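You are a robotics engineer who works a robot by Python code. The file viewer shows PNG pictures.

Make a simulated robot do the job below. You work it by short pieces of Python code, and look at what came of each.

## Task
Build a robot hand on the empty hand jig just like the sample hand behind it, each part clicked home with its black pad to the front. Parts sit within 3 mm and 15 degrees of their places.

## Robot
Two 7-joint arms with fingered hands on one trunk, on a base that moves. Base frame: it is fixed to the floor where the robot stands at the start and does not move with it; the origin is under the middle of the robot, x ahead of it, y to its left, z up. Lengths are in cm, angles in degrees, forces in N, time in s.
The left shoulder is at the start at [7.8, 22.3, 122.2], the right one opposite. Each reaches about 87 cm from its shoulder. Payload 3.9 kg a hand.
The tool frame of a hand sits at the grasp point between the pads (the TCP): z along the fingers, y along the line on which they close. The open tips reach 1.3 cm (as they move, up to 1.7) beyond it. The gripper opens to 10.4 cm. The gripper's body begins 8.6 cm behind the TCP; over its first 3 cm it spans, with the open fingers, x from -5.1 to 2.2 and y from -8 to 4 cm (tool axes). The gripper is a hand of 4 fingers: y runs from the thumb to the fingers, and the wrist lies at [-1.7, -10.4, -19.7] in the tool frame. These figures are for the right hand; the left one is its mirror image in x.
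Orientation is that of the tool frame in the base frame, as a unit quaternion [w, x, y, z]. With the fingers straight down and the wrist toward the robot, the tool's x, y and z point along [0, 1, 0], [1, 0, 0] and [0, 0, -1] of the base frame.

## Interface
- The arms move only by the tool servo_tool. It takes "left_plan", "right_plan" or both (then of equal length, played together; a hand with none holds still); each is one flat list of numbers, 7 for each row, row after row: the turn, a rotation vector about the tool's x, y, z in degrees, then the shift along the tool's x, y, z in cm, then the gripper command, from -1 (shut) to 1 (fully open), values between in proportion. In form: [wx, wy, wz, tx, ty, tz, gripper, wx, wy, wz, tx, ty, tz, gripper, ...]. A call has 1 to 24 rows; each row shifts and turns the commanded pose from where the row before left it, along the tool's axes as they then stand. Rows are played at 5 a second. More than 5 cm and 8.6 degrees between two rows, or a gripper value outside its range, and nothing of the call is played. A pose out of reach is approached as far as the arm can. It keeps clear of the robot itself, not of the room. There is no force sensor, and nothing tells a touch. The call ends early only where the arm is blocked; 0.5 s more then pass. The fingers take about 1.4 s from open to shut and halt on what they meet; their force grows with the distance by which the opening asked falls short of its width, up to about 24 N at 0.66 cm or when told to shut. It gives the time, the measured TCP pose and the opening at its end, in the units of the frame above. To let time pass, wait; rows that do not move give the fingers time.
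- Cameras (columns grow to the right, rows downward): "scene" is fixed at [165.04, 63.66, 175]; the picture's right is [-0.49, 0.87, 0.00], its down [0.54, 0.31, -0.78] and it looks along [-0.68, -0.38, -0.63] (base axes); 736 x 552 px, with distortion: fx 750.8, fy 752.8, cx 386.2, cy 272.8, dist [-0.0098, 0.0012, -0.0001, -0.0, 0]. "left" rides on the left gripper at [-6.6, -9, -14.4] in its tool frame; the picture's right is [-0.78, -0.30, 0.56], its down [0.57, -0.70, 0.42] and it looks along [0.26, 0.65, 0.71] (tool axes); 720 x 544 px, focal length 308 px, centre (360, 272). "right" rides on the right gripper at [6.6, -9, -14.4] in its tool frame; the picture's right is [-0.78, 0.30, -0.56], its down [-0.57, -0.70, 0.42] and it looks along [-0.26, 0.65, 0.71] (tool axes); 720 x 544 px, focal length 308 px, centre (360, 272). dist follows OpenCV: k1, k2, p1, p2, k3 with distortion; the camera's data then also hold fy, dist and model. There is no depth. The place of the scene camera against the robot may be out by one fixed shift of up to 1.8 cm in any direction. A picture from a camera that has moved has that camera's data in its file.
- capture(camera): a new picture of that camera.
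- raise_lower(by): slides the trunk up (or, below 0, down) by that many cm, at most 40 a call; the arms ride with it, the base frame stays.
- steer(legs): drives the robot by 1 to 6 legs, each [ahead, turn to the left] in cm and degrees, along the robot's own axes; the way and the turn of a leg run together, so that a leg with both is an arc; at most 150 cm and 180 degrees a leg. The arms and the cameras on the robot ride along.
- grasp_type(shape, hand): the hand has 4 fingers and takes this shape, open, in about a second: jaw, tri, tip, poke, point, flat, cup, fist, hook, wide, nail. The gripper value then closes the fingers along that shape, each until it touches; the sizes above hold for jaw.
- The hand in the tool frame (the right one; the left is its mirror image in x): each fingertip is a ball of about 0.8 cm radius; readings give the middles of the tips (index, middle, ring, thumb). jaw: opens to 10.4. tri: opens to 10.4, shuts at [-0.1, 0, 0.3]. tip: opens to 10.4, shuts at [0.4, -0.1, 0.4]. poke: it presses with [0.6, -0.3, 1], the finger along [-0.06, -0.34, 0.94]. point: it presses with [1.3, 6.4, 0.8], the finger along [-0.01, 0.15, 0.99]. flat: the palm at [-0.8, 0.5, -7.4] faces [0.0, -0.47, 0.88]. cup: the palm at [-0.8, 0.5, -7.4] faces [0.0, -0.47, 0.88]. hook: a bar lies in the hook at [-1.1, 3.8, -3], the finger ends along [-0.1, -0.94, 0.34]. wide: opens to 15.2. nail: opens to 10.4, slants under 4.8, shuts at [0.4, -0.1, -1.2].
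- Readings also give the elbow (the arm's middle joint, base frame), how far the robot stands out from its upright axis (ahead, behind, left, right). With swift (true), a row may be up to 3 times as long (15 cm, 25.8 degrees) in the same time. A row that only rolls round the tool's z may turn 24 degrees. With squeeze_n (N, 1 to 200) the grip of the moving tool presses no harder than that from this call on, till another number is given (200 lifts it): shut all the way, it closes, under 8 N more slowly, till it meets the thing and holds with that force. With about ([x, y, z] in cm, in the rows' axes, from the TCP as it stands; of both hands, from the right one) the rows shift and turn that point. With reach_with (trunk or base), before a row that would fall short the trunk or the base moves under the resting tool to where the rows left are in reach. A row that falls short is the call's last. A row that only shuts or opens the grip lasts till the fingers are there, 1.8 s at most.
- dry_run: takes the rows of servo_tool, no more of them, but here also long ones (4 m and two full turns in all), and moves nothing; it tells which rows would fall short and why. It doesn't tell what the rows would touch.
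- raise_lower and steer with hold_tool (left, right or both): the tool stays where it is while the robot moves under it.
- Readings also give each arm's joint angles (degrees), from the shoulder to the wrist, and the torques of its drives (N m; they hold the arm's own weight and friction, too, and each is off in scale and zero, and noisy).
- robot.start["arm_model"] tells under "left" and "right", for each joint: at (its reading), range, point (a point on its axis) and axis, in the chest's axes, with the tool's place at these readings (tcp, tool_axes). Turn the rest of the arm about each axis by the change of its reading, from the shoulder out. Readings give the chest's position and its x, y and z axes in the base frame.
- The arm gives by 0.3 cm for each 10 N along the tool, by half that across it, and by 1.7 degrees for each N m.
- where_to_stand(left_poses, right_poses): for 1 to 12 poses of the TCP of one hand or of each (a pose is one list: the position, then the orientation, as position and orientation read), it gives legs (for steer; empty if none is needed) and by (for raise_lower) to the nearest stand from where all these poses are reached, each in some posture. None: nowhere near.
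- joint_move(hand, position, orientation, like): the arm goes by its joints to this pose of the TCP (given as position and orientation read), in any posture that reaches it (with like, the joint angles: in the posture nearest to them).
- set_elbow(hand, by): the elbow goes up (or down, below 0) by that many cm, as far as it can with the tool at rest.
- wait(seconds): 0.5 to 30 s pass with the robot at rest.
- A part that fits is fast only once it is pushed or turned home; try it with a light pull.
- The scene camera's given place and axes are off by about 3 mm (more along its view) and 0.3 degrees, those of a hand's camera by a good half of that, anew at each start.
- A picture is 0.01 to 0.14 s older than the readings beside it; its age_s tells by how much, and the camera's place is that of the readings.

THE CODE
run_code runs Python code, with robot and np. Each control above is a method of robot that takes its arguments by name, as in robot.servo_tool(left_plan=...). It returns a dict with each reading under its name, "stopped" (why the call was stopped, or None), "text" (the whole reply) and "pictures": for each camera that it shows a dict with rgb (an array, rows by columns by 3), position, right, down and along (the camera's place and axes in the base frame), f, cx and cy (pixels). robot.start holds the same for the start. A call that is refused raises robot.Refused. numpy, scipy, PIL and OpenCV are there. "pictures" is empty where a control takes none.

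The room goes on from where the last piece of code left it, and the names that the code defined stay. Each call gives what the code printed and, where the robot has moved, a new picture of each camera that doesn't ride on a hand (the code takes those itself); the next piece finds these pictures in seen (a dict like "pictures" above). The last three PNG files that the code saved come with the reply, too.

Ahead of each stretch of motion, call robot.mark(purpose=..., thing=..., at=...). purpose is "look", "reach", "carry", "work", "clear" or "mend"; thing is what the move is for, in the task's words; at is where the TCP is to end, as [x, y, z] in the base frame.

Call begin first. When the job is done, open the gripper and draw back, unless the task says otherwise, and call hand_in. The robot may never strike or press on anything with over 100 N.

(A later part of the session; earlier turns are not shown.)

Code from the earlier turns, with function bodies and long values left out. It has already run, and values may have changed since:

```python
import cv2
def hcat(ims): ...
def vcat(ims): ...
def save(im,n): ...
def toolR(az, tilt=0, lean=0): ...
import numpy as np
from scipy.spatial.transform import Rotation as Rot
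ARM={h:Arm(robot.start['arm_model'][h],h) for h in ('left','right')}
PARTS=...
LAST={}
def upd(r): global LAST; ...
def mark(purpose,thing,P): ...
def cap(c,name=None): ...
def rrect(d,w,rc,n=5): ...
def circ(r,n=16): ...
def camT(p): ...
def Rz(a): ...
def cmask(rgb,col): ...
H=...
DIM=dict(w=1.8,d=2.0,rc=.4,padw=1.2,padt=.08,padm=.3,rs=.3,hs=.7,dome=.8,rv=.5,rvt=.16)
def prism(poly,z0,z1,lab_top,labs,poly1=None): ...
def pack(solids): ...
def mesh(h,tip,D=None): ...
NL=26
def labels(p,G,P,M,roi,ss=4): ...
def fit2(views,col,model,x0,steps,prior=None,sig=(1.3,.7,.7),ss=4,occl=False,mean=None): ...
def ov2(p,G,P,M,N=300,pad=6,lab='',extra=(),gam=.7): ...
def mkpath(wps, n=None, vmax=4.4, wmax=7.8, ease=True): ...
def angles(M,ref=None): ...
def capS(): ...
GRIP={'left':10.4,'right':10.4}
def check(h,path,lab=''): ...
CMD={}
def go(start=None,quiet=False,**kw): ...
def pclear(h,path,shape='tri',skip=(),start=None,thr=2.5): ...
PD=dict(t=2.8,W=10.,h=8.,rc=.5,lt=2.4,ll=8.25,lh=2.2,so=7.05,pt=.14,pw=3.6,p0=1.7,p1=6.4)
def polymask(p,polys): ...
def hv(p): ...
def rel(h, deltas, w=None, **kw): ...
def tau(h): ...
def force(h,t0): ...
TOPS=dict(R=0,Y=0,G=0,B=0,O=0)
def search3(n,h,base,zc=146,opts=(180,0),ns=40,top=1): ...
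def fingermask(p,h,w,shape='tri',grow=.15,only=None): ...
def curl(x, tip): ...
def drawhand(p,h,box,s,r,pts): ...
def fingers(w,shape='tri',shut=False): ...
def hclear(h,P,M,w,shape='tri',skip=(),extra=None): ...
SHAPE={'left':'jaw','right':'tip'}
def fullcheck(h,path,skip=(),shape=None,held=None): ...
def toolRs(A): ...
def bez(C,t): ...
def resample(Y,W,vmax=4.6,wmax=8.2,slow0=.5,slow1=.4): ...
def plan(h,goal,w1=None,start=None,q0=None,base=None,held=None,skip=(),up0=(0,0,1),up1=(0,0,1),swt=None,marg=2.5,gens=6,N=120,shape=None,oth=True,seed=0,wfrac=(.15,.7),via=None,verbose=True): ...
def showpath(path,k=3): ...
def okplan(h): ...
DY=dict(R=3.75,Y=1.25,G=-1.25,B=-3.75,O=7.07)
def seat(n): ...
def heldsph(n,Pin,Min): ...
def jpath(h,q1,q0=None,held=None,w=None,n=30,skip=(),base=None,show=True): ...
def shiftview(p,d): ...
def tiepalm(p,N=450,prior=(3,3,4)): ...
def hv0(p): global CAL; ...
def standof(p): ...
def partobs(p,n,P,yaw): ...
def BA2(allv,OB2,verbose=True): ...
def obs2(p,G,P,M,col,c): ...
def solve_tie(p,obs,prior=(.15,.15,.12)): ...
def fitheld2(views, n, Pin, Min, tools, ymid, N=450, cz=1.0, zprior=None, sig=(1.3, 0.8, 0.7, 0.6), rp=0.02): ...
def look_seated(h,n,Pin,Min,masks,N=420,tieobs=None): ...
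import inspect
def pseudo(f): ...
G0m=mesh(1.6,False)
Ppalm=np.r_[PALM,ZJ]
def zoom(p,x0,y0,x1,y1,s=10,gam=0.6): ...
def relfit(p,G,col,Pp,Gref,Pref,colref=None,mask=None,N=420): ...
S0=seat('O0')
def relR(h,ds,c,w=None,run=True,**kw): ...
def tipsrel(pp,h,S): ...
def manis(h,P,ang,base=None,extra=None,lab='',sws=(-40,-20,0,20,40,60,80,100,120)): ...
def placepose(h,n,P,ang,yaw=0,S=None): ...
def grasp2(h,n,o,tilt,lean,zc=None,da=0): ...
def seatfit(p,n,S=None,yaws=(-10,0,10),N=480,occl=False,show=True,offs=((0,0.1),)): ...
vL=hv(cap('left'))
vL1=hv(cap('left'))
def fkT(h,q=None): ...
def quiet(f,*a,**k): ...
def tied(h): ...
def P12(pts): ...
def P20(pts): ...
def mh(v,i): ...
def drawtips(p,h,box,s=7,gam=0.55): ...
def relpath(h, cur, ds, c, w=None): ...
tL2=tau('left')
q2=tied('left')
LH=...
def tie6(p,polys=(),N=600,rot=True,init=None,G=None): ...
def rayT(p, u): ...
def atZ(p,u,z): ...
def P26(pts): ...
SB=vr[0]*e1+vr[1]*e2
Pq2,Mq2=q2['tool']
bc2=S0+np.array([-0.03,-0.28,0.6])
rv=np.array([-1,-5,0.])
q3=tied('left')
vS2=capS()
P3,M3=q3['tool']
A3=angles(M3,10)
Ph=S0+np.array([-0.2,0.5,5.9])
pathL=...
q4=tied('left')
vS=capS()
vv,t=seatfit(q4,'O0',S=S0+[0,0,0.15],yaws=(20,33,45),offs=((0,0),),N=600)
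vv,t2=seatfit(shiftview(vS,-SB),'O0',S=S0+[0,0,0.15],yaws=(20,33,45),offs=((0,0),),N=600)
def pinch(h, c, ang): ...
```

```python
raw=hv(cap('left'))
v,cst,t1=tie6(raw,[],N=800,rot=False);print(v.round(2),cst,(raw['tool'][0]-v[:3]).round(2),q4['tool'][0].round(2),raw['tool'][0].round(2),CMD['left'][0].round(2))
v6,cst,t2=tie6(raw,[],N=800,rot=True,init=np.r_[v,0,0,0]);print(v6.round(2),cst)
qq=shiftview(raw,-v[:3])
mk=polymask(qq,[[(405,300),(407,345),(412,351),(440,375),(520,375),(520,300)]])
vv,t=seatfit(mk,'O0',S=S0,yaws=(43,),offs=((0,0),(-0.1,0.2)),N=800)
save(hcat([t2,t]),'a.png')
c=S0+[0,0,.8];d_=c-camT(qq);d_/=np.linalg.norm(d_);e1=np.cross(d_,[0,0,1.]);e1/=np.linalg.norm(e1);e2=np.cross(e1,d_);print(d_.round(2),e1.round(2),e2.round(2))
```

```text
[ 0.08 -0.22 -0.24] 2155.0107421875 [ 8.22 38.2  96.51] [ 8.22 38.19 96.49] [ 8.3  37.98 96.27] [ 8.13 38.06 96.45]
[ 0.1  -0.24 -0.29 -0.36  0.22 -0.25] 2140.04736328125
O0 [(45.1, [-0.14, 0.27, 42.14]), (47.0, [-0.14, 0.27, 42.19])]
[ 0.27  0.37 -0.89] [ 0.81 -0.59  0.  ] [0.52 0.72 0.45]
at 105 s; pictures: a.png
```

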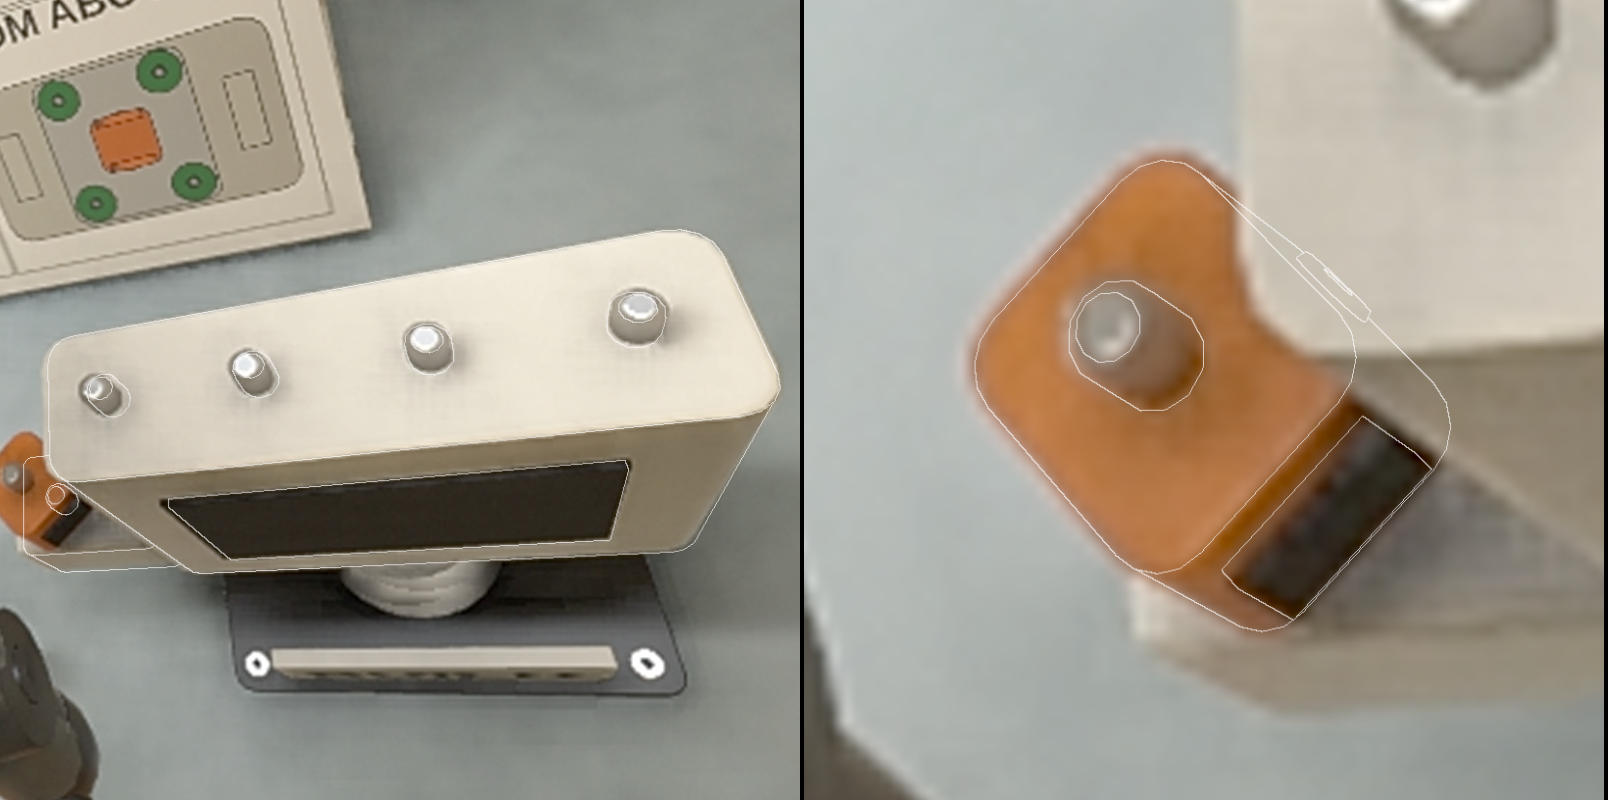

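```python
print(pseudo(prism));print(pseudo(rrect));print(pseudo(pack)); print(pseudo(labels)[:1500]);print(DIM,NL)
```

```text
poly1 POP_JUMP_:to L1 poly JUMP_FORW:to L2 poly1 SFAST:poly1 BUILD_LIS: SFAST:F len poly CALL: SFAST:n range n CALL: GET_ITER: FOR_ITER:to L6 SFAST:i i 1 BOP:+ n BOP:% SFAST_LFA:j, F LATTR:append|self hasattr labs '__len__' CALL: TO_BOOL: POP_JUMP_:to L4 LFAST_LFA:labs, i BSUBSCR: JUMP_FORW:to L5 labs np LATTR:array|self BUILD_LIS: LFAST_LFA:poly, i BSUBSCR: LIST_EXTE: z0 LIST_APPE: BUILD_LIS: LFAST_LFA:poly, j BSUBSCR: LIST_EXTE: z0 LIST_APPE: BUILD_LIS: LFAST_LFA:poly1, j BSUBSCR: LIST_EXTE: z1 LIST_APPE: BUILD_LIS: LFAST_LFA:poly1, i BSUBSCR: LIST_EXTE: z1 LIST_APPE: BUILD_LIS: CALL: BUILD_TUP: CALL: POP_TOP: JUMP_BACK:to L3 END_FOR: POP_TOP: F LATTR:append|self lab_top atz LFAST_LFA:poly1, z1 CALL: BUILD_TUP: CALL: POP_TOP: F RETURN_VA:
BUILD_LIS: SFAST:pts enumerate BUILD_LIS: ((1, 1), (-1, 1), (-1, -1), (1, -1)) LIST_EXTE: CALL: GET_ITER: FOR_ITER:to L4 UNPACK_SE: SFAST:k UNPACK_SE: SFAST_SFA:sx, sy np LATTR:linspace|self 0 np LATTR:pi 2 BOP:/ n CALL: k np LATTR:pi BOP:* 2 BOP:/ BOP:+ GET_ITER: FOR_ITER:to L3 SFAST_LFA:a, pts LATTR:append|self LFAST_LFA:sx, d 2 BOP:/ rc BOP:- BOP:* rc np LATTR:cos|self a CALL: BOP:* BOP:+ LFAST_LFA:sy, w 2 BOP:/ rc BOP:- BOP:* rc np LATTR:sin|self a CALL: BOP:* BOP:+ BUILD_LIS: CALL: POP_TOP: JUMP_BACK:to L2 END_FOR: POP_TOP: JUMP_BACK:to L1 END_FOR: POP_TOP: np LATTR:array|self pts CALL: RETURN_VA:
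BUILD_LIS: SFAST:V BUILD_LIS: SFAST:I 0 SFAST:k enumerate solids CALL: GET_ITER: FOR_ITER:to L4 UNPACK_SE: SFAST:si UNPACK_SE: SFAST_SFA:F, nr F GET_ITER: FOR_ITER:to L3 UNPACK_SE: SFAST_SFA:lab, pts pts LATTR:mean|self 0 CALL: SFAST:c np LATTR:cross|self LFAST_LFA:pts, c BOP:- np LATTR:roll|self pts -1 0 CALL: c BOP:- CALL: LATTR:sum|self 0 CALL: SFAST_LFA:nn, I LATTR:append|self LFAST_LFA:si, lab LFAST_LFA:k, k len pts CALL: BOP:+ LFAST_LFA:nn, c BUILD_TUP: CALL: POP_TOP: V LATTR:append|self pts CALL: POP_TOP: k len pts CALL: BOP:+= SFAST:k JUMP_BACK:to L2 END_FOR: POP_TOP: JUMP_BACK:to L1 END_FOR: POP_TOP: dict np LATTR:vstack|self V CALL: I np LATTR:array|self I GET_ITER: LFAST_AND:i SWAP: BUILD_LIS: SWAP: GET_ITER: FOR_ITER:to L6 SFAST_LFA:i, i 4 BSUBSCR: LIST_APPE: JUMP_BACK:to L5 END_FOR: POP_TOP: SWAP: SFAST:i CALL: np LATTR:array|self I GET_ITER: LFAST_AND:i SWAP: BUILD_LIS: SWAP: GET_ITER: FOR_ITER:to L8 SFAST_LFA:i, i 5 BSUBSCR: LIST_APPE: JUMP_BACK:to L7 END_FOR: POP_TOP: SWAP: SFAST:i CALL: solids GET_ITER: LFAST_AND:s SWAP: BUILD_LIS: SWAP: GET_ITER: FOR_ITER:to L10 SFAST_LFA:s, s 1 BSUBSCR: LIST_APPE: JUMP_BACK:to L9 END_FOR: POP_TOP: SWAP: SFAST:s ('V', 'I', 'N', 'C', 'nr') CALL_KW: RETURN_VA: SWAP: POP_TOP: SWAP: SFAST:i RERAISE: SWAP: POP_TOP: SWAP: SFAST:i RERAISE: SWAP: POP_TOP: SWAP: SFAST:s RERAISE:
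roi UNPACK_SE: SFAST_SFA:x0, y0 SFAST_SFA:x1, y1 np LATTR:zeros|self LFAST_LFA:y1, y0 BOP:- ss BOP:* LFAST_LFA:x1, x0 BOP:- ss BOP:* BUILD_TUP: np LATTR:uint8 CALL: SFAST:im camT p CALL: P BOP:- M BOP:@ SFAST:c np LATTR:round|self projT LFAST_LFA:p, P G 'V' BSUBSCR: M LATTR:T BOP:@ BOP:+ CALL: LFAST_LFA:x0, y0 BUILD_LIS: BOP:- 0.5 BOP:+ ss BOP:* 0.5 BOP:- 16 BOP:* CALL: LATTR:astype|self np LATTR:int32 CALL: SFAST_LFA:uv, c G 'C' BSUBSCR: BOP:- G 'N' BSUBSCR: BOP:* LATTR:sum|self 1 CALL: 0 COMPARE_O:> SFAST:vis G 'nr' BSUBSCR: GET_ITER: LFAST_AND:nr SWAP: BUILD_LIS: SWAP: GET_ITER: FOR_ITER:to L3 SFAST_LFA:nr, nr None IS_OP: COPY: TO_BOOL: POP_JUMP_:to L2 POP_TOP: LFAST_LFA:nr, c BOP:@ 1 COMPARE_O:< LIST_APPE: JUMP_BACK:to L1 END_FOR: POP_TOP: SFAST:back SFAST:nr (True, False) GET_ITER: FOR_ITER:to L9 SFAST:ps zip G 'I' BSUBSCR: vis CALL: GET_ITER: FOR_ITER:to L8 UNPACK_SE: UNPACK_SE: SFAST:si SFAST:lab SFAST:a SFAST:b POP_TOP: SFAST:_ SFAST:v v TO_BOOL: POP_JUMP_:to L6 JUMP_BACK:to L5 back si BSUBSCR: ps COMPARE_O:bool(==) POP_JUMP_:to L7 JUMP_BACK:to L5 cv2 LATTR:fillConvexPoly|self LFAST_LFA:im, uv a b BSLICE: int lab CALL: cv2 LATTR:LINE_8 4 CALL: POP_TOP: JUMP_BACK:to L5 END_FOR: POP_TOP: JUMP_BACK:to L4 END_FOR: POP_TOP: im RETURN_VA: SWAP: POP_TOP: SWAP: SFAST:nr RERAISE:
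{'w': 1.83, 'd': 1.92, 'rc': 0.36, 'padw': 1.16, 'padt': 0.14, 'padm': 0.4, 'rs': 0.3, 'hs': 0.64, 'dome': 0.8, 'rv': 0.6, 'rvt': 0.06} 26
at 105 s; pictures: none, as the robot has not moved
```

```python
def palmmesh2(D):
    labs=[]
    for k in range(4): labs+=[2+3*k,2+3*k,3+3*k,3+3*k,4+3*k]
    l2=[18+(k//5) if k%5<4 else 22+k//5 for k in range(20)]
    led=rrect(D['lt'],D['ll']-4.9,0.25)+[0,-(D['ll']+4.9)/2]
    def stud(y,z):
        c=np.array([0,y]);r=D['rs'];hs=D['hs']
        return (prism(circ(r,12)+c,z,z+hs-0.1,17,16)[:-1]+prism(circ(r,12)+c,z+hs-0.1,z+hs,17,16,circ(r*0.68,12)+c),None)
    A=[(prism(led,0,D['lh'],15,l2),np.array([0,-0.2,0.]))]
    t,pw=D['t'],D['pw']
    B=[(prism(rrect(t,D['W'],D['rc']),0,D['h'],1,labs),None),(prism(np.array([[t/2,-pw],[t/2+D['pt'],-pw],[t/2+D['pt'],pw],[t/2,pw]]),D['p0'],D['p1'],14,14),np.array([1.,0,0]))]+[stud(k*D['sp'],D['h']) for k in (-1.5,-0.5,0.5,1.5)]
    return pack(B+A)
PD2=dict(PD,rs=0.3,hs=0.64,sp=2.5)
def dark(p,box=None):
    return p
def omask(p,dil=3):
    m=cv2.dilate((cmask(p['rgb'],'O')>0.3).astype(np.uint8),np.ones((2*dil+1,)*2,np.uint8));q=dict(p);q['occ']=np.maximum(m.astype(float),p.get('occ',0));return q
views=[omask(polymask(vL,[[(300,330),(345,348),(370,360),(388,360),(399,365),(404,385),(400,410),(300,440)]])),
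       omask(polymask(vL1,[[(0,544),(0,200),(330,200),(340,290),(345,310),(350,345),(380,352),(402,365),(402,400),(300,440)]])),
       omask(raw),polymask(q2,[LH])]
keys=['W','t','h','pw','p0','p1','sp','ll','lt','lh','hs','rs','rc']
x0=np.array([PD2[k] for k in keys]);nk=len(keys);_c={}
def model(v,i):
    key=tuple(np.round(v[:nk],4))
    if key not in _c: _c[key]=palmmesh2(dict(PD2,**dict(zip(keys,v[:nk]))))
    u=v[nk+6*i:nk+6*i+6];c=Ppalm+[0,1,6];Rm=Rot.from_rotvec(u[3:],degrees=True).as_matrix()
    return (_c[key],c+u[:3]+Rm@(Ppalm-c),Rm@Rz(180))
init=np.r_[x0,[0.12,-0.18,-0.13,0,0,0],[0.01,-0.11,-0.07,0,0,0],[0.08,-0.22,-0.24,0,0,0],[0,0,0,0,0,0]]
import time;tt=time.time()
v,cst=fit2(views,None,model,init,[0.04]*nk+([0.04]*3+[0.3]*3)*4,prior=[3,3,3,1,1,1,60,1,3,3,3,3,3]+([2,2,2,2,2,2])*4,sig=(1.3,0.8,0.7),ss=3)
print(time.time()-tt,dict(zip(keys,v[:nk].round(2))));print(v[nk:].reshape(-1,6).round(2))
save(vcat([hcat([ov2(views[i],*model(v,i),N=750,gam=0.7) for i in (0,2)])]),'a.png');vfit=v
```

```text
163.41394996643066 {'W': np.float64(9.92), 't': np.float64(2.76), 'h': np.float64(7.95), 'pw': np.float64(3.4), 'p0': np.float64(2.02), 'p1': np.float64(6.55), 'sp': np.float64(2.52), 'll': np.float64(8.46), 'lt': np.float64(2.25), 'lh': np.float64(1.79), 'hs': np.float64(0.7), 'rs': np.float64(0.32), 'rc': np.float64(0.57)}
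[[ 0.09 -0.18 -0.09 -0.43  0.14 -0.39]
 [-0.01 -0.11 -0.04 -0.3  -0.11 -0.41]
 [ 0.06 -0.24 -0.21 -0.6   0.27 -0.35]
 [-0.09  0.01  0.09 -0.09 -0.31 -0.23]]
at 105 s; pictures: a.png
```

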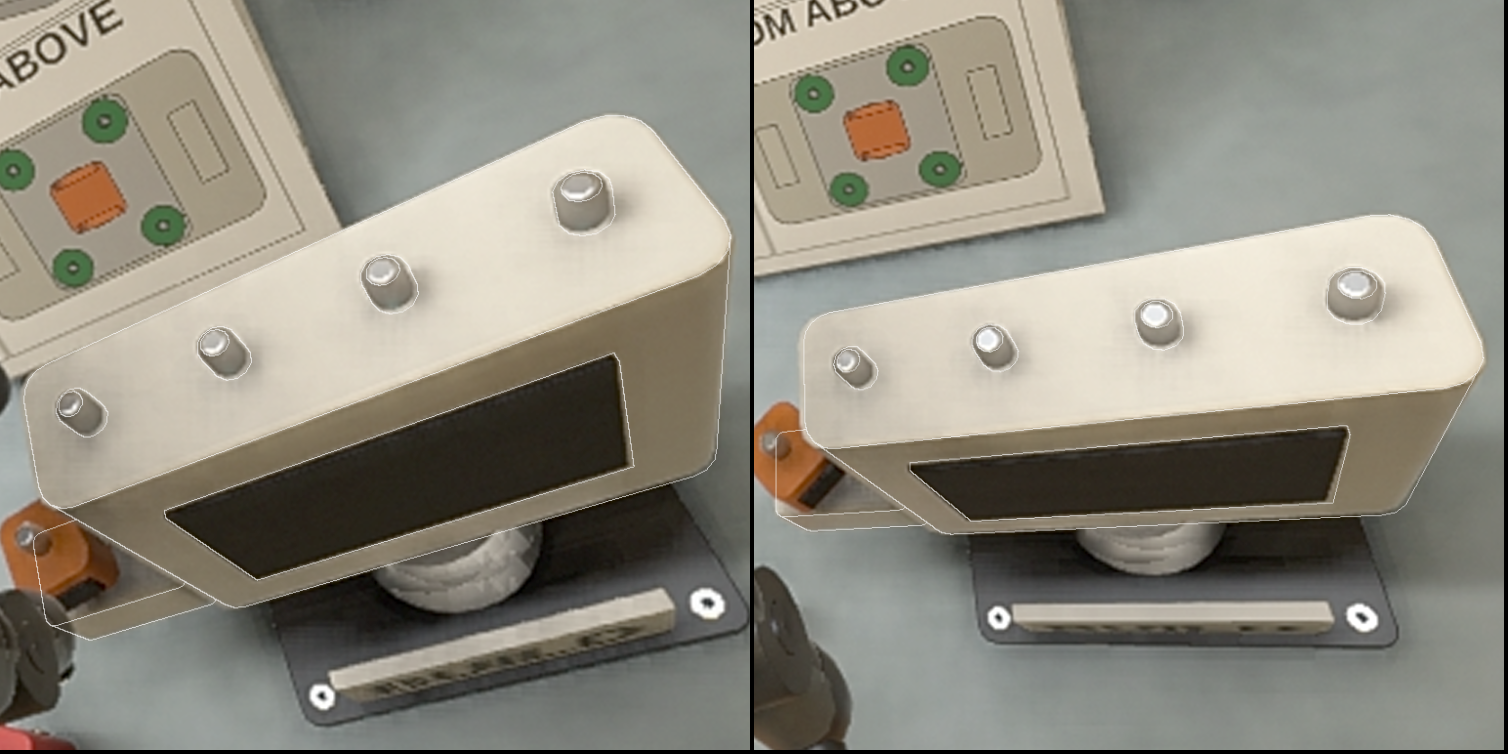

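```python
PD2.update(W=9.93,t=2.76,h=7.95,pw=3.4,p0=2.02,p1=6.55,sp=2.515,ll=8.4,lt=2.28,lh=1.92,hs=0.69,rs=0.315,rc=0.56)
PM=palmmesh2(PD2)
DY.update(O=7.29,R=3.77,Y=1.257,G=-1.257,B=-3.77)
S0=np.array([8.34,30.49+7.29,90.55]);PARTS['O0']=(S0[0],S0[1],222.,0)
def tied(h,polys=(),show=False):
    p=hv(cap(h));v,cst,t=tie6(omask(p),polys,N=500,rot=False)
    q=shiftview(p,-v[:3]);q['tile']=t;q['tie']=v[:3]
    if show: print('tie',v.round(2))
    return q
q4=shiftview(raw,-np.array([0.06,-0.24,-0.21]))
P4,M4=q4['tool'];A4=angles(M4,20)
cc=S0+[0,0,1.0]+0.07*np.array([np.cos(np.radians(222)),np.sin(np.radians(222)),0])
Ag=(49,0,-8);Pg,Mg=pinch('left',cc,Ag)
TOPS['O']=0
pathL=mkpath([(P4,A4,10.4),(Pg+[-0.1,0.3,3.3],(36,0,-6),3.8),(Pg+[-0.05,0.1,1.6],Ag,3.0),(Pg,Ag,2.9)],n=8)
print(pclear('left',pathL,'tip',skip=('O0',),start=(P4,M4,10.4)));check('left',pathL)
TOPS['O']=1.6
mark('mend','orange knuckle (thumb)',Pg)
r=go(left=pathL,start={'left':(P4,M4)},quiet=True)
q5=tied('left',[LH]);print((q5['tool'][0]-Pg).round(2),LAST['left_fingertips'],LAST['left_gripper_width'],tipsrel(q5,'left',S0))
save(hcat([q5['tile'],ov2(q5,G0m,S0,Rz(222),N=500,pad=20,gam=0.5)]),'a.png')
```

```text
{'built': 0.06}
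 left 8 rows; ik err 0.0 comfort 19.0 end q [-23.  -4. -59.  84. -59. -82. 117.] sw -29.0 {'built': 0.3, 'self': 0.3}
[-0.01 -0.02  0.01] [[-0.82, 1.47, 0.21], [1.12, -0.29, -4.71], [2.98, -0.74, -5.47], [0.01, -2.02, 0.18]] 2.74 [[1.3, 0.8, 1.2], [-1.82, 1.17, 5.8], [-3.59, 2.11, 6.3], [-1.61, -1.29, 1.11]]
at 107 s; pictures: scene, a.png
```

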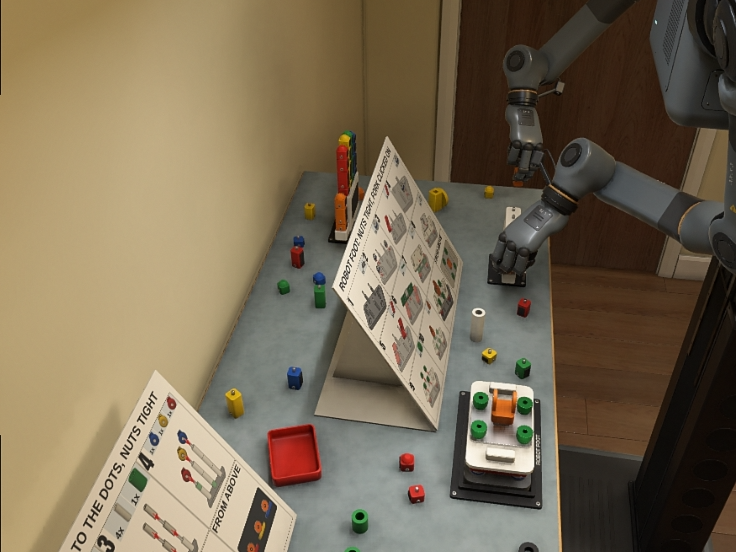

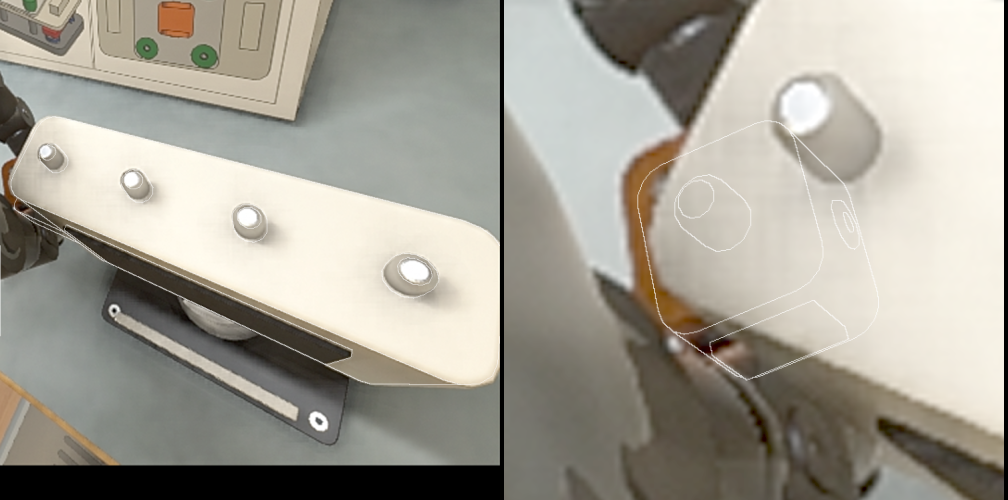

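```python
tL=tau('left')
P5,M5=q5['tool']
rel('left',[(0,0,0,0)])
print(LAST['left_fingertips'],LAST['left_gripper_width'],force('left',tL).round(1))
pathL=relpath('left',(P5,M5),[(0,0,0.08,(0,0,-5)),(0,0,0.12,(0,0,-12.5)),(0,0,0.12,(0,0,-20)),(0,0,0.12,(0,0,-27)),(0,0,0.12,(0,0,-32))],S0,w=0)
r=go(left=pathL,start={'left':(P5,M5)},quiet=True)
q6=tied('left',[LH]);print((q6['tool'][0]-pathL[-1][0]).round(2),LAST['left_fingertips'],LAST['left_gripper_width'],tipsrel(q6,'left',S0),angles(q6['tool'][1]).round(1))
vS=shiftview(capS(),-SB)
save(hcat([ov2(q6,G0m,S0+[0,0,0.12],Rz(185),N=700,pad=12,gam=0.5),ov2(vS,G0m,S0+[0,0,0.12],Rz(185),N=700,pad=10,gam=0.6)]),'a.png')
save(zoom(q6,320,290,400,370,s=12,gam=0.45),'b.png')
```

```text
[[-0.81, 1.38, 0.41], [1.15, -0.36, -4.81], [2.97, -0.63, -5.65], [0.22, -1.72, 0.29]] 1.55 [ 2.2  1.8 -2.3]
[ 0.03 -0.05 -0.12] [[-0.82, 1.3, 0.35], [1.14, -0.19, -5.74], [3.0, -0.43, -6.39], [0.17, -1.63, 0.31]] 1.38 [[1.4, -0.13, 1.06], [-0.85, 2.1, 6.81], [-1.65, 3.88, 7.2], [-1.69, -0.04, 0.95]] [17.  -0.1 -8. ]
at 110 s; pictures: scene, a.png, b.png
```

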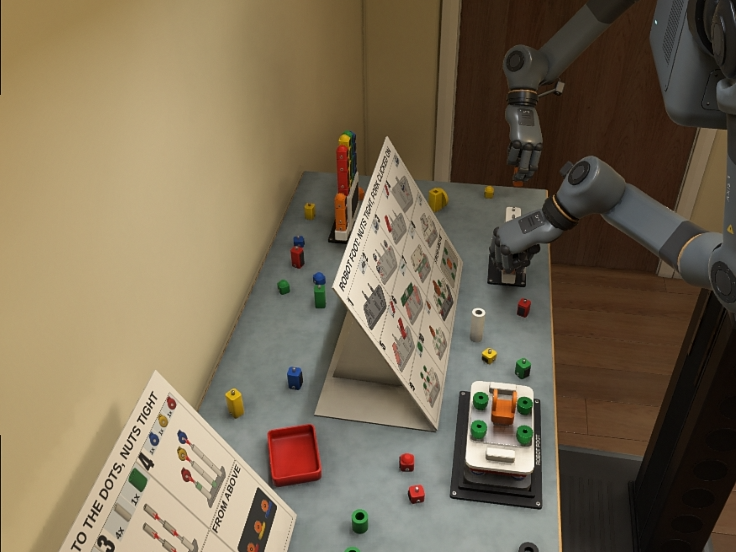

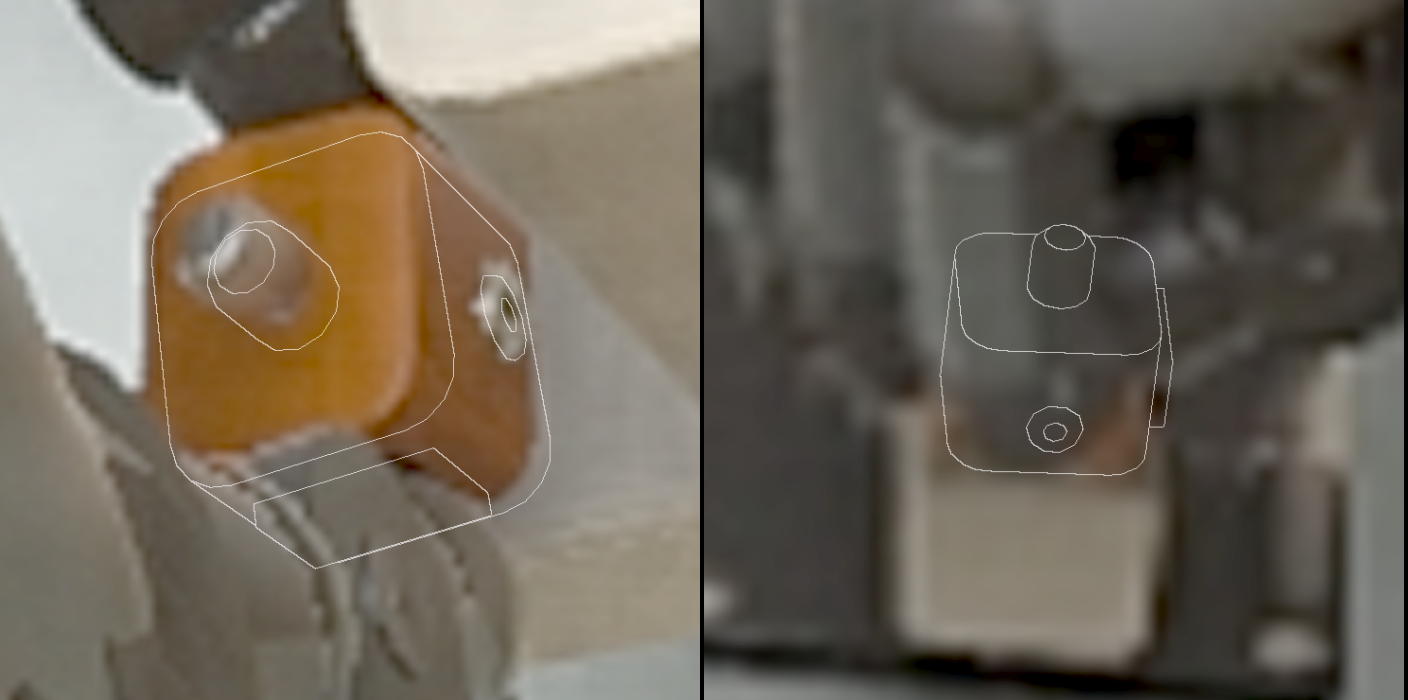

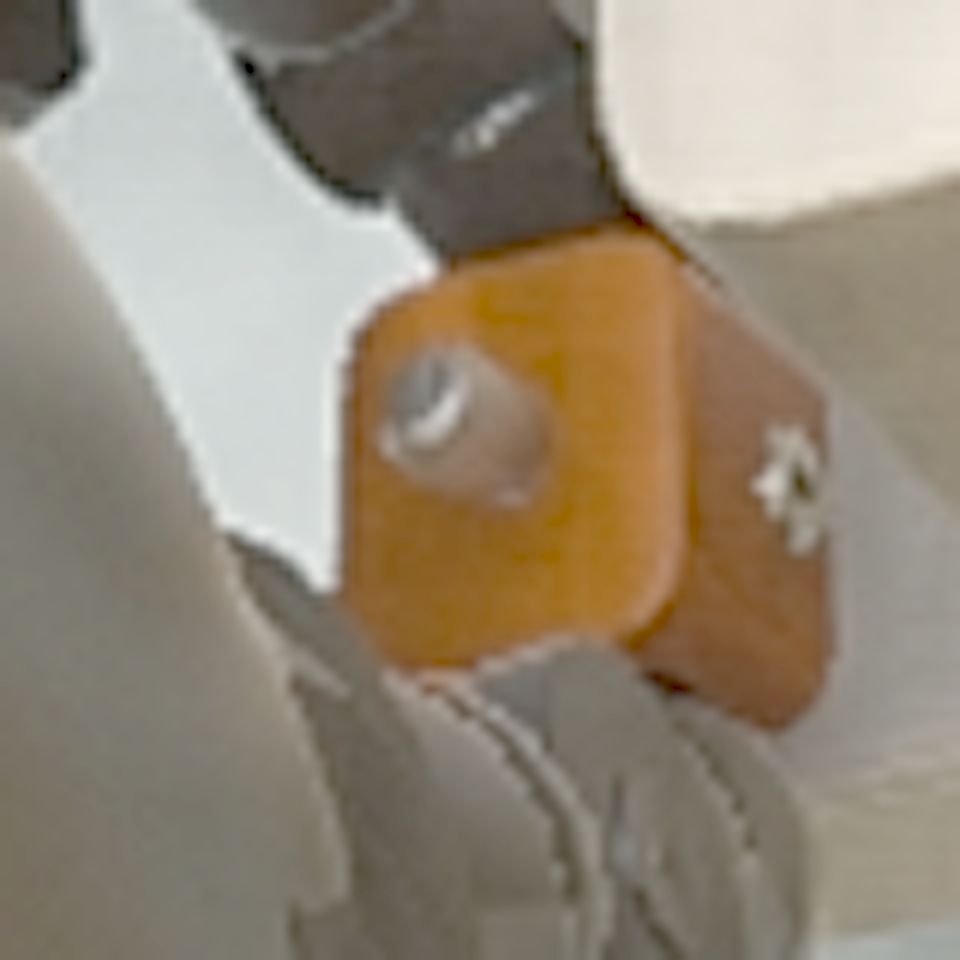

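```python
THL=[(320,300),(337,333),(347,339),(353,346),(360,345),(368,343),(374,346),(385,352),(392,372),(388,400),(320,420)]
def fit5(p,n,S,yaw=0,polys=(),N=600,tiltp=0.03,z=0,dz=False):
    G=mesh(H[n],n[1]=='3');mp=polymask(p,polys) if len(polys) else p
    def m(v,i):
        Rm=Rot.from_rotvec([v[2],v[3],0],degrees=True).as_matrix()@Rz(180+v[4])
        return (G,S+[v[0],v[1],z],Rm)
    v,cst=fit2([mp],n[0],m,[0,0,0,0,yaw],[0.04]*2+[1.]*3,prior=(0.3,0.3,tiltp,tiltp,0.005),sig=(3,2,1.3,0.8,0.7),ss=5)
    print(n,'xy',v[:2].round(2),'tilt',v[2:4].round(1),'yaw',v[4].round(1),'cost',round(cst,1))
    return v,ov2(p,*m(v,0),N=N,pad=8,gam=0.5)
v,t=fit5(q6,'O0',S0,0,[THL],z=0.1)
save(t,'a.png')
```

```text
O0 xy [0.23 0.05] tilt [-3.5 -0.8] yaw -2.6 cost 73.6
at 110 s; pictures: a.png
```

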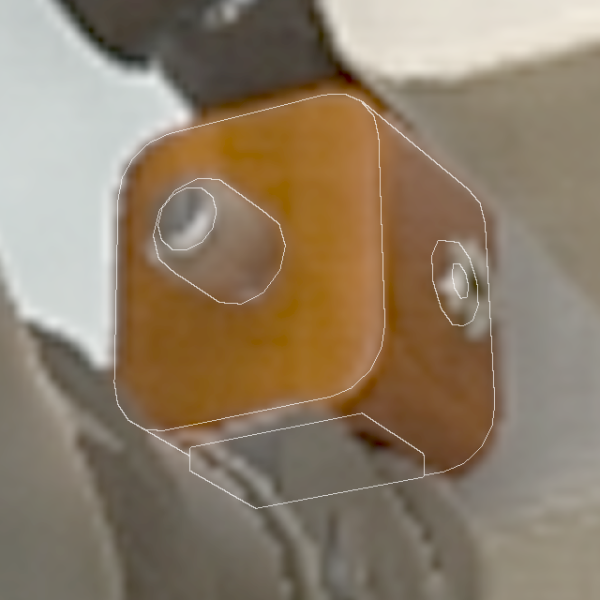

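```python
mark('work','orange knuckle (thumb)',q6['tool'][0]-[0,0,0.4])
tL=tau('left');Pz=q6['tool'][0];seq=[q6]
for k,dz in enumerate((0.3,0.25,0.25)):
    cur=seq[-1]['tool']
    go(left=relpath('left',cur,[(0,0,-dz,(0,0,2 if k==0 else 0))],S0,w=0),start={'left':cur},quiet=True)
    q=tied('left',[LH]);seq.append(q)
    print(k,(q['tool'][0]-Pz).round(2),force('left',tL).round(1),LAST['left_fingertips'][0],LAST['left_fingertips'][3])
    v,t=fit5(q,'O0',S0,0,[THL],z=0.0)
save(hcat([zoom(q,335,295,400,365,s=6,gam=0.45) for q in seq]),'a.png')
```

```text
0 [-0.03 -0.02 -0.15] [-2.  -0.   0.3] [-0.82, 1.3, 0.35] [0.17, -1.63, 0.31]
O0 xy [0.23 0.06] tilt [-0.4 -2.2] yaw -0.2 cost 114.7
1 [-0.05 -0.02 -0.3 ] [ 1.2 -2.2 -2.8] [-0.82, 1.3, 0.35] [0.12, -1.67, 0.29]
O0 xy [ 0.13 -0.02] tilt [ 1.7 -2.2] yaw 2.2 cost 57.5
2 [-0.03 -0.01 -0.35] [ 4.1 -2.6 -8.7] [-0.82, 1.3, 0.35] [0.12, -1.67, 0.29]
O0 xy [ 0.12 -0.03] tilt [ 1.7 -1.5] yaw 3.6 cost 82.1
at 111 s; pictures: scene, a.png
```

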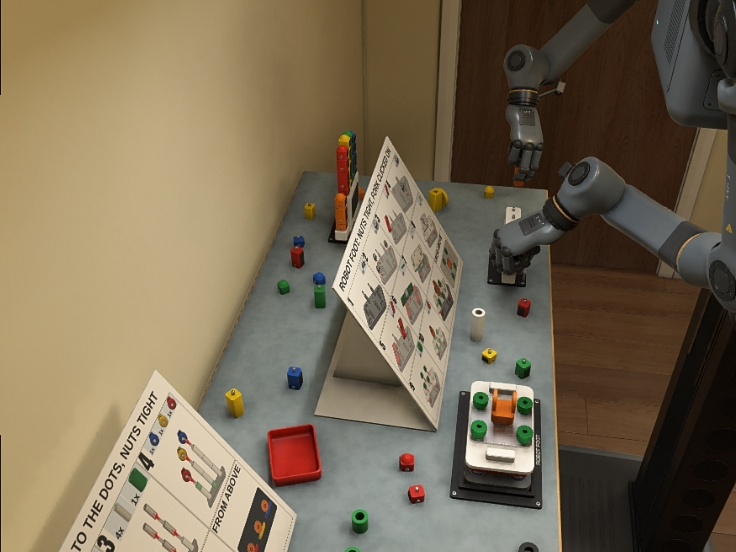

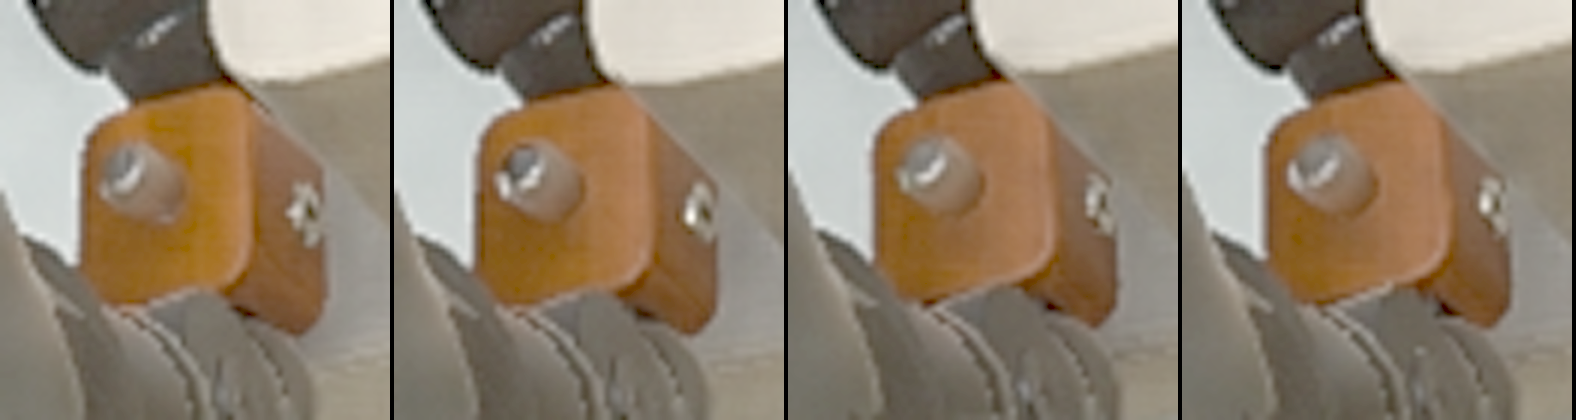

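```python
for k,ds in enumerate(([(0,0,-0.22)],[(0,0,0.45),(0,0,0.87)])):
    rel('left',ds)
    q=tied('left',[LH]);seq.append(q)
    print(k,(q['tool'][0]-Pz).round(2),force('left',tL).round(1),LAST['left_fingertips'][0],LAST['left_fingertips'][3])
    v,t=fit5(q,'O0',S0,0,[THL],z=0.0)
save(hcat([zoom(q,335,295,400,365,s=8,gam=0.45) for q in seq[-3:]]),'a.png')
```

```text
0 [-0.03 -0.02 -0.4 ] [  3.8  -3.8 -12.6] [-0.79, 1.31, 0.31] [0.12, -1.67, 0.29]
O0 xy [ 0.13 -0.05] tilt [ 0.9 -2.1] yaw 3.1 cost 64.4
1 [-0.03  0.05 -0.21] [-1.   1.3  5.1] [-0.77, 1.29, 0.38] [0.12, -1.67, 0.29]
O0 xy [ 0.14 -0.02] tilt [ 1.5 -2. ] yaw 4.1 cost 76.3
at 112 s; pictures: scene, a.png
```

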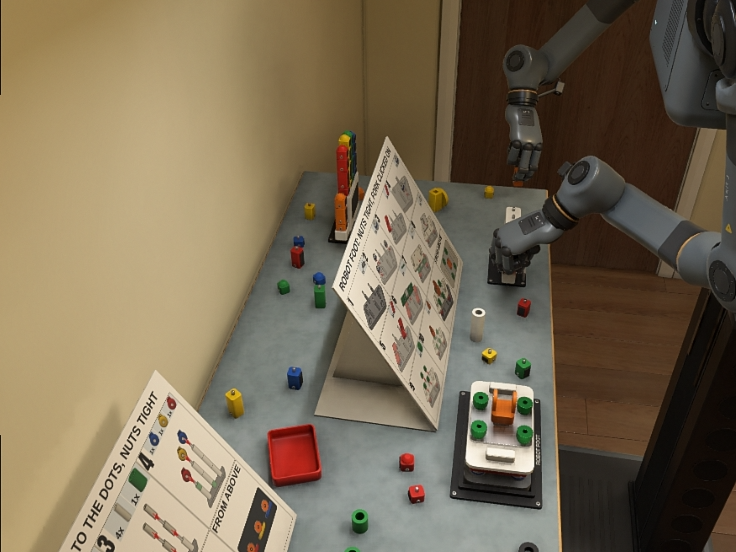

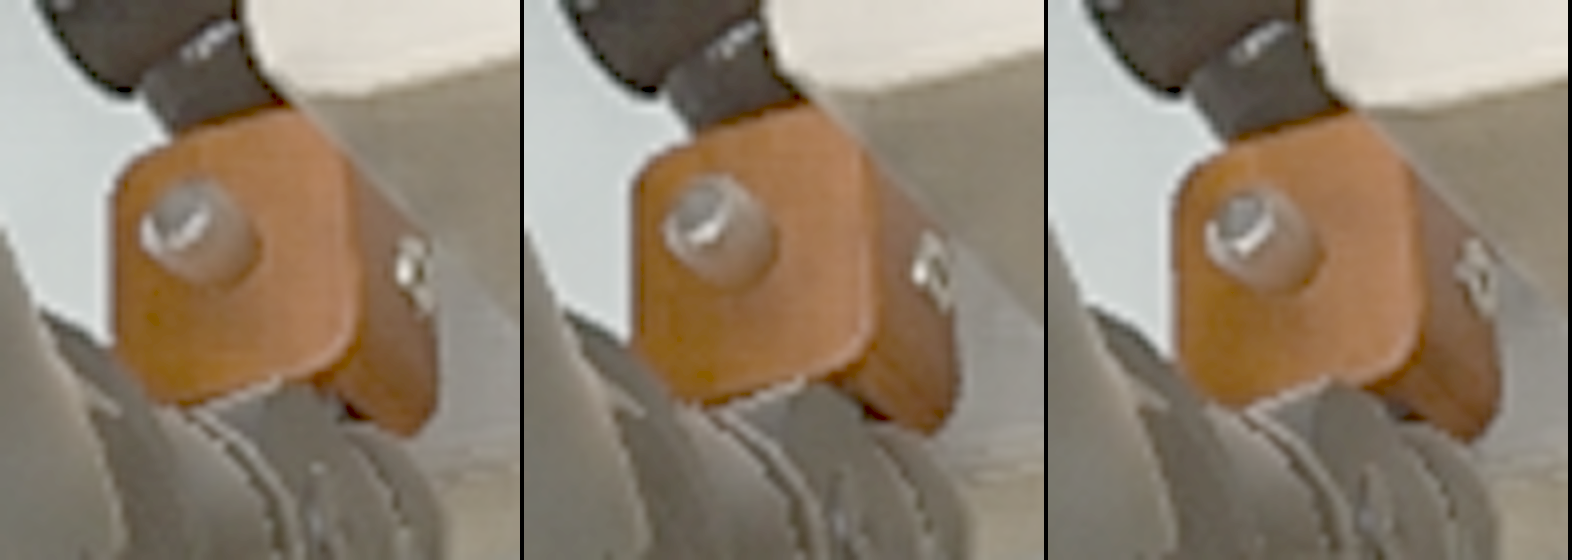

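```python
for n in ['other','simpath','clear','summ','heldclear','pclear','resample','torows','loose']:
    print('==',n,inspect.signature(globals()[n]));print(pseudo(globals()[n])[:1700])
```

```text
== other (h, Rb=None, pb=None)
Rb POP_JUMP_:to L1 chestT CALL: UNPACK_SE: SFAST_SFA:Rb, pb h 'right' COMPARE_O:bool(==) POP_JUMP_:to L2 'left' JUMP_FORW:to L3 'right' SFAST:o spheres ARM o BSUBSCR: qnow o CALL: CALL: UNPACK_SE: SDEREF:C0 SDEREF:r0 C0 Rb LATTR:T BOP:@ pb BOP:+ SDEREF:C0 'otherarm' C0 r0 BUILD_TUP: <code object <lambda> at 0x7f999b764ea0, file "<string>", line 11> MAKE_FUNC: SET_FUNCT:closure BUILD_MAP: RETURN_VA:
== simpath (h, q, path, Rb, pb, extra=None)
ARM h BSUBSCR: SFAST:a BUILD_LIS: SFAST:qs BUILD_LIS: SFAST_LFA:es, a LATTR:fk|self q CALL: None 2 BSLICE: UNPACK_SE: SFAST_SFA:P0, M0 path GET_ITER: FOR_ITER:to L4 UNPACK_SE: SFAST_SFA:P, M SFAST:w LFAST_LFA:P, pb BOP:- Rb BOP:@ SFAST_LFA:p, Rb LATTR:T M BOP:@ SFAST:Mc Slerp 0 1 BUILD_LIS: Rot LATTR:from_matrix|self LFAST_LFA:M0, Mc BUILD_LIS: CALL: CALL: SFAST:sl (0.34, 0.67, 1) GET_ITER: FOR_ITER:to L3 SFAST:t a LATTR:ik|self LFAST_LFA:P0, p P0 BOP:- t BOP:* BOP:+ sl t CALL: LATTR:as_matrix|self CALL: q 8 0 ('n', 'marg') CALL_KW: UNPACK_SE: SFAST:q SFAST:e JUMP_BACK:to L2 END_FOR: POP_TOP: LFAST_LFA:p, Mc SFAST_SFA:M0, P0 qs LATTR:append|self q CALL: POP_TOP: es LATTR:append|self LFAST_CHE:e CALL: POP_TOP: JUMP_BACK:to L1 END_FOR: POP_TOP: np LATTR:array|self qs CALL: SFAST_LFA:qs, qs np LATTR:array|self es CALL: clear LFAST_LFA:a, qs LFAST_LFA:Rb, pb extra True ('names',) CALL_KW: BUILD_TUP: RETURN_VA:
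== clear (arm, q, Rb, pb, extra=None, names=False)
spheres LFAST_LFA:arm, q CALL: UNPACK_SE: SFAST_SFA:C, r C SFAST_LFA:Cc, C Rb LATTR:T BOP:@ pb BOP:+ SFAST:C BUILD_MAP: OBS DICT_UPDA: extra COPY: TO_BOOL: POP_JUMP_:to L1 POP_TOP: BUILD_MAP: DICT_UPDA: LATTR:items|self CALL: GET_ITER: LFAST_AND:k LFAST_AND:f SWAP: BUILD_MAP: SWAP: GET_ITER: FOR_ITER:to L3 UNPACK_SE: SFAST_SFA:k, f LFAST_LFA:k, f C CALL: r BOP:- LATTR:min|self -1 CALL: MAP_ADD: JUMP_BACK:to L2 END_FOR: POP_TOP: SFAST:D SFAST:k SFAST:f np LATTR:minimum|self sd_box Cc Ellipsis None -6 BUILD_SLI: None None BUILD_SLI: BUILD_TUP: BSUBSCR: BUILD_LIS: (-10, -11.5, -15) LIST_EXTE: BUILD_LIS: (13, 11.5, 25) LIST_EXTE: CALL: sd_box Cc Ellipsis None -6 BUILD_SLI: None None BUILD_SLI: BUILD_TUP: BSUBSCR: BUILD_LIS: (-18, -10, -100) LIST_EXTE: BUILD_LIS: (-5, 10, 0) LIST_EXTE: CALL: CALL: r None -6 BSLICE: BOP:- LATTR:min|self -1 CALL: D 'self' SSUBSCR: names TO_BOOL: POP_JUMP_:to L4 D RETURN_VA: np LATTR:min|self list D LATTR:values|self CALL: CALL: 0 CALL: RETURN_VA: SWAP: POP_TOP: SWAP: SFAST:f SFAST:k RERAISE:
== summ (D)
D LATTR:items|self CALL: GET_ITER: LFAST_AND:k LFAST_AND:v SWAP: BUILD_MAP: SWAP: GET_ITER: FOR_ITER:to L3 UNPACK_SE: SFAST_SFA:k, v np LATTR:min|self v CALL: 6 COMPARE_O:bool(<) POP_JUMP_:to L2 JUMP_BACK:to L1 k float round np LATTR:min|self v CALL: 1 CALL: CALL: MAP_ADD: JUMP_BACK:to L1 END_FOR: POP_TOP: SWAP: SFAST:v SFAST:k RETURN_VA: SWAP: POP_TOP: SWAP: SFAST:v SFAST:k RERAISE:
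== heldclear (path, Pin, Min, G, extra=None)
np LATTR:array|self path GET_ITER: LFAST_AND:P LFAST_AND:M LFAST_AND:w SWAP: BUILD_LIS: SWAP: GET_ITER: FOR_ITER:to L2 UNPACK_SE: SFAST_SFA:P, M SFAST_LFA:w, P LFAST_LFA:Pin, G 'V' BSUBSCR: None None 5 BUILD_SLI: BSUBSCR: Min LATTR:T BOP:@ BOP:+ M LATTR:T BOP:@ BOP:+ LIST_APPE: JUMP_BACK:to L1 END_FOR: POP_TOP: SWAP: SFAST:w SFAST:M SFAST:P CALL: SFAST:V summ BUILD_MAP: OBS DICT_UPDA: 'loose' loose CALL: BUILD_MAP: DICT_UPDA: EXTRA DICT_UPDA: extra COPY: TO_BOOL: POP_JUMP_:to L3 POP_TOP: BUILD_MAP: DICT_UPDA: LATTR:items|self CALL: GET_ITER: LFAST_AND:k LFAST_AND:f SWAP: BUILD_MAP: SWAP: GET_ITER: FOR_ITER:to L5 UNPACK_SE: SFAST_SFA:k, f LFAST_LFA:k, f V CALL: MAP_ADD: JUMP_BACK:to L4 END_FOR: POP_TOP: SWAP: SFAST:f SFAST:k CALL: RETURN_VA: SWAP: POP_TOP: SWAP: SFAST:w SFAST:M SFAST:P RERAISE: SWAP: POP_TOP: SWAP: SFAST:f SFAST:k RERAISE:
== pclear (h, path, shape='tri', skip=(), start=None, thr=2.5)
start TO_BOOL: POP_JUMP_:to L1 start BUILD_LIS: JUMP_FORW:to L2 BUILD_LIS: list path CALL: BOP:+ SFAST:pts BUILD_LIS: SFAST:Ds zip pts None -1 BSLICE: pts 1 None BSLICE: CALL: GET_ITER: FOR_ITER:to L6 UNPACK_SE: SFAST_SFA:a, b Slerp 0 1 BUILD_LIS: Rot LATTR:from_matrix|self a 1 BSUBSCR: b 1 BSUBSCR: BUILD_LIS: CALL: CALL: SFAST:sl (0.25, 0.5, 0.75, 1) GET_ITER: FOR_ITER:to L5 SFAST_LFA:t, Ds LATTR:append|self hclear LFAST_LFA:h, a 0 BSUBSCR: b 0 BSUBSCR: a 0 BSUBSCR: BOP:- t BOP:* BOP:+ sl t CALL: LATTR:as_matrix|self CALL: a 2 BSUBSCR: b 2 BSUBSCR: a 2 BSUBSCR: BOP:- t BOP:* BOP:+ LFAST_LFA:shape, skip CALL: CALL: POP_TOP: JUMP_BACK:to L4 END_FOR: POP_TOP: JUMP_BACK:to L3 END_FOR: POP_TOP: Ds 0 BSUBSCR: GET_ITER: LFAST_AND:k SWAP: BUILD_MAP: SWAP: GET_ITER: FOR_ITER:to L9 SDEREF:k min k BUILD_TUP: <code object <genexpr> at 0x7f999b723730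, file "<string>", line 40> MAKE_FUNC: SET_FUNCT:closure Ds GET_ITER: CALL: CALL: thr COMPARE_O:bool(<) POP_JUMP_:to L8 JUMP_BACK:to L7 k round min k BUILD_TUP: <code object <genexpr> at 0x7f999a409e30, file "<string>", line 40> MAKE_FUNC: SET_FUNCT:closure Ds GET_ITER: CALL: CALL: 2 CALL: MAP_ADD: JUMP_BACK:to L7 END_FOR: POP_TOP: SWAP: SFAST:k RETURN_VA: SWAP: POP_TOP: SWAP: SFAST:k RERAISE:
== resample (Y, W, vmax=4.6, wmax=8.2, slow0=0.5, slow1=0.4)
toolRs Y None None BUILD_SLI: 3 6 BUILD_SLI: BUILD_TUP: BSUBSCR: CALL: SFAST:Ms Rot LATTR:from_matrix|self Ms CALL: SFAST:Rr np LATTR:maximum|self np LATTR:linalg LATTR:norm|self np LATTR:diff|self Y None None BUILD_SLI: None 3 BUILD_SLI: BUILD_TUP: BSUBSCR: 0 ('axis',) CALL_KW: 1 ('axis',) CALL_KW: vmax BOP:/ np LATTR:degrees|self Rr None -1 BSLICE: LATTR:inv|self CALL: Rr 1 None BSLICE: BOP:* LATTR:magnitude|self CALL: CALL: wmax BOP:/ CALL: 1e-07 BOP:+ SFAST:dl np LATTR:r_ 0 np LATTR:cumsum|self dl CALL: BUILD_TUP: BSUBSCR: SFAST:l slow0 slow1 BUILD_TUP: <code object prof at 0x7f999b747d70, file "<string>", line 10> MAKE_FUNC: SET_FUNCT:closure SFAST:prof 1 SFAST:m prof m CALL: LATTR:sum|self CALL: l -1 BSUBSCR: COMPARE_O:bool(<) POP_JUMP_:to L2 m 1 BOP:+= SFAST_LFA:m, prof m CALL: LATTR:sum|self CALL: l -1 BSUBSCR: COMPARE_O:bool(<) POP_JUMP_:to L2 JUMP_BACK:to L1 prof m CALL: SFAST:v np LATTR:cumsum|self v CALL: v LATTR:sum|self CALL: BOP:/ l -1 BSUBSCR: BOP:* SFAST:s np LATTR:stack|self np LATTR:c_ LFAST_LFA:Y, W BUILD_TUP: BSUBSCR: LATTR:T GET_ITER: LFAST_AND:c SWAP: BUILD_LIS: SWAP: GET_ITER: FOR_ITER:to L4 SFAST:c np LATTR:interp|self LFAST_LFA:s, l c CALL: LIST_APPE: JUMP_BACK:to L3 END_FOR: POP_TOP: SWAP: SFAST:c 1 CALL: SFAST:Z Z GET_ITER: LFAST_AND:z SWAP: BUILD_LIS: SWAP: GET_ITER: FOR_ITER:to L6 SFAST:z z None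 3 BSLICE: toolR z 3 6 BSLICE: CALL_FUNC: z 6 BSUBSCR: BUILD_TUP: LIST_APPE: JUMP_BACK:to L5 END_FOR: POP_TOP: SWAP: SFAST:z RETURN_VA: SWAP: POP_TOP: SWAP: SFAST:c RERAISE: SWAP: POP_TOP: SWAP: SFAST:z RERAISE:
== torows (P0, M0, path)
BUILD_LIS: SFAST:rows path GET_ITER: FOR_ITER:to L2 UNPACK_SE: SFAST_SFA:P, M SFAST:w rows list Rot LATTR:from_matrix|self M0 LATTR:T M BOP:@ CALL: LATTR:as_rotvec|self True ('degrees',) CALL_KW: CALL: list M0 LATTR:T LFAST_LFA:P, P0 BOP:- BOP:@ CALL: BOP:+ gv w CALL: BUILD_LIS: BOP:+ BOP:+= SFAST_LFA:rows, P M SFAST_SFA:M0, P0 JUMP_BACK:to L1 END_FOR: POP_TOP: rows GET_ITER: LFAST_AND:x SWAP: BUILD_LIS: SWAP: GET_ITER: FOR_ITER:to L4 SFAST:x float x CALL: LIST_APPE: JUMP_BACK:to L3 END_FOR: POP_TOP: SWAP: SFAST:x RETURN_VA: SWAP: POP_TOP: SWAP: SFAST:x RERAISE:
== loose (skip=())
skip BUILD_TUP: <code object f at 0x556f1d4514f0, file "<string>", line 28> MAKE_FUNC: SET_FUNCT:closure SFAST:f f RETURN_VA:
at 112 s; pictures: none, as the robot has not moved
```

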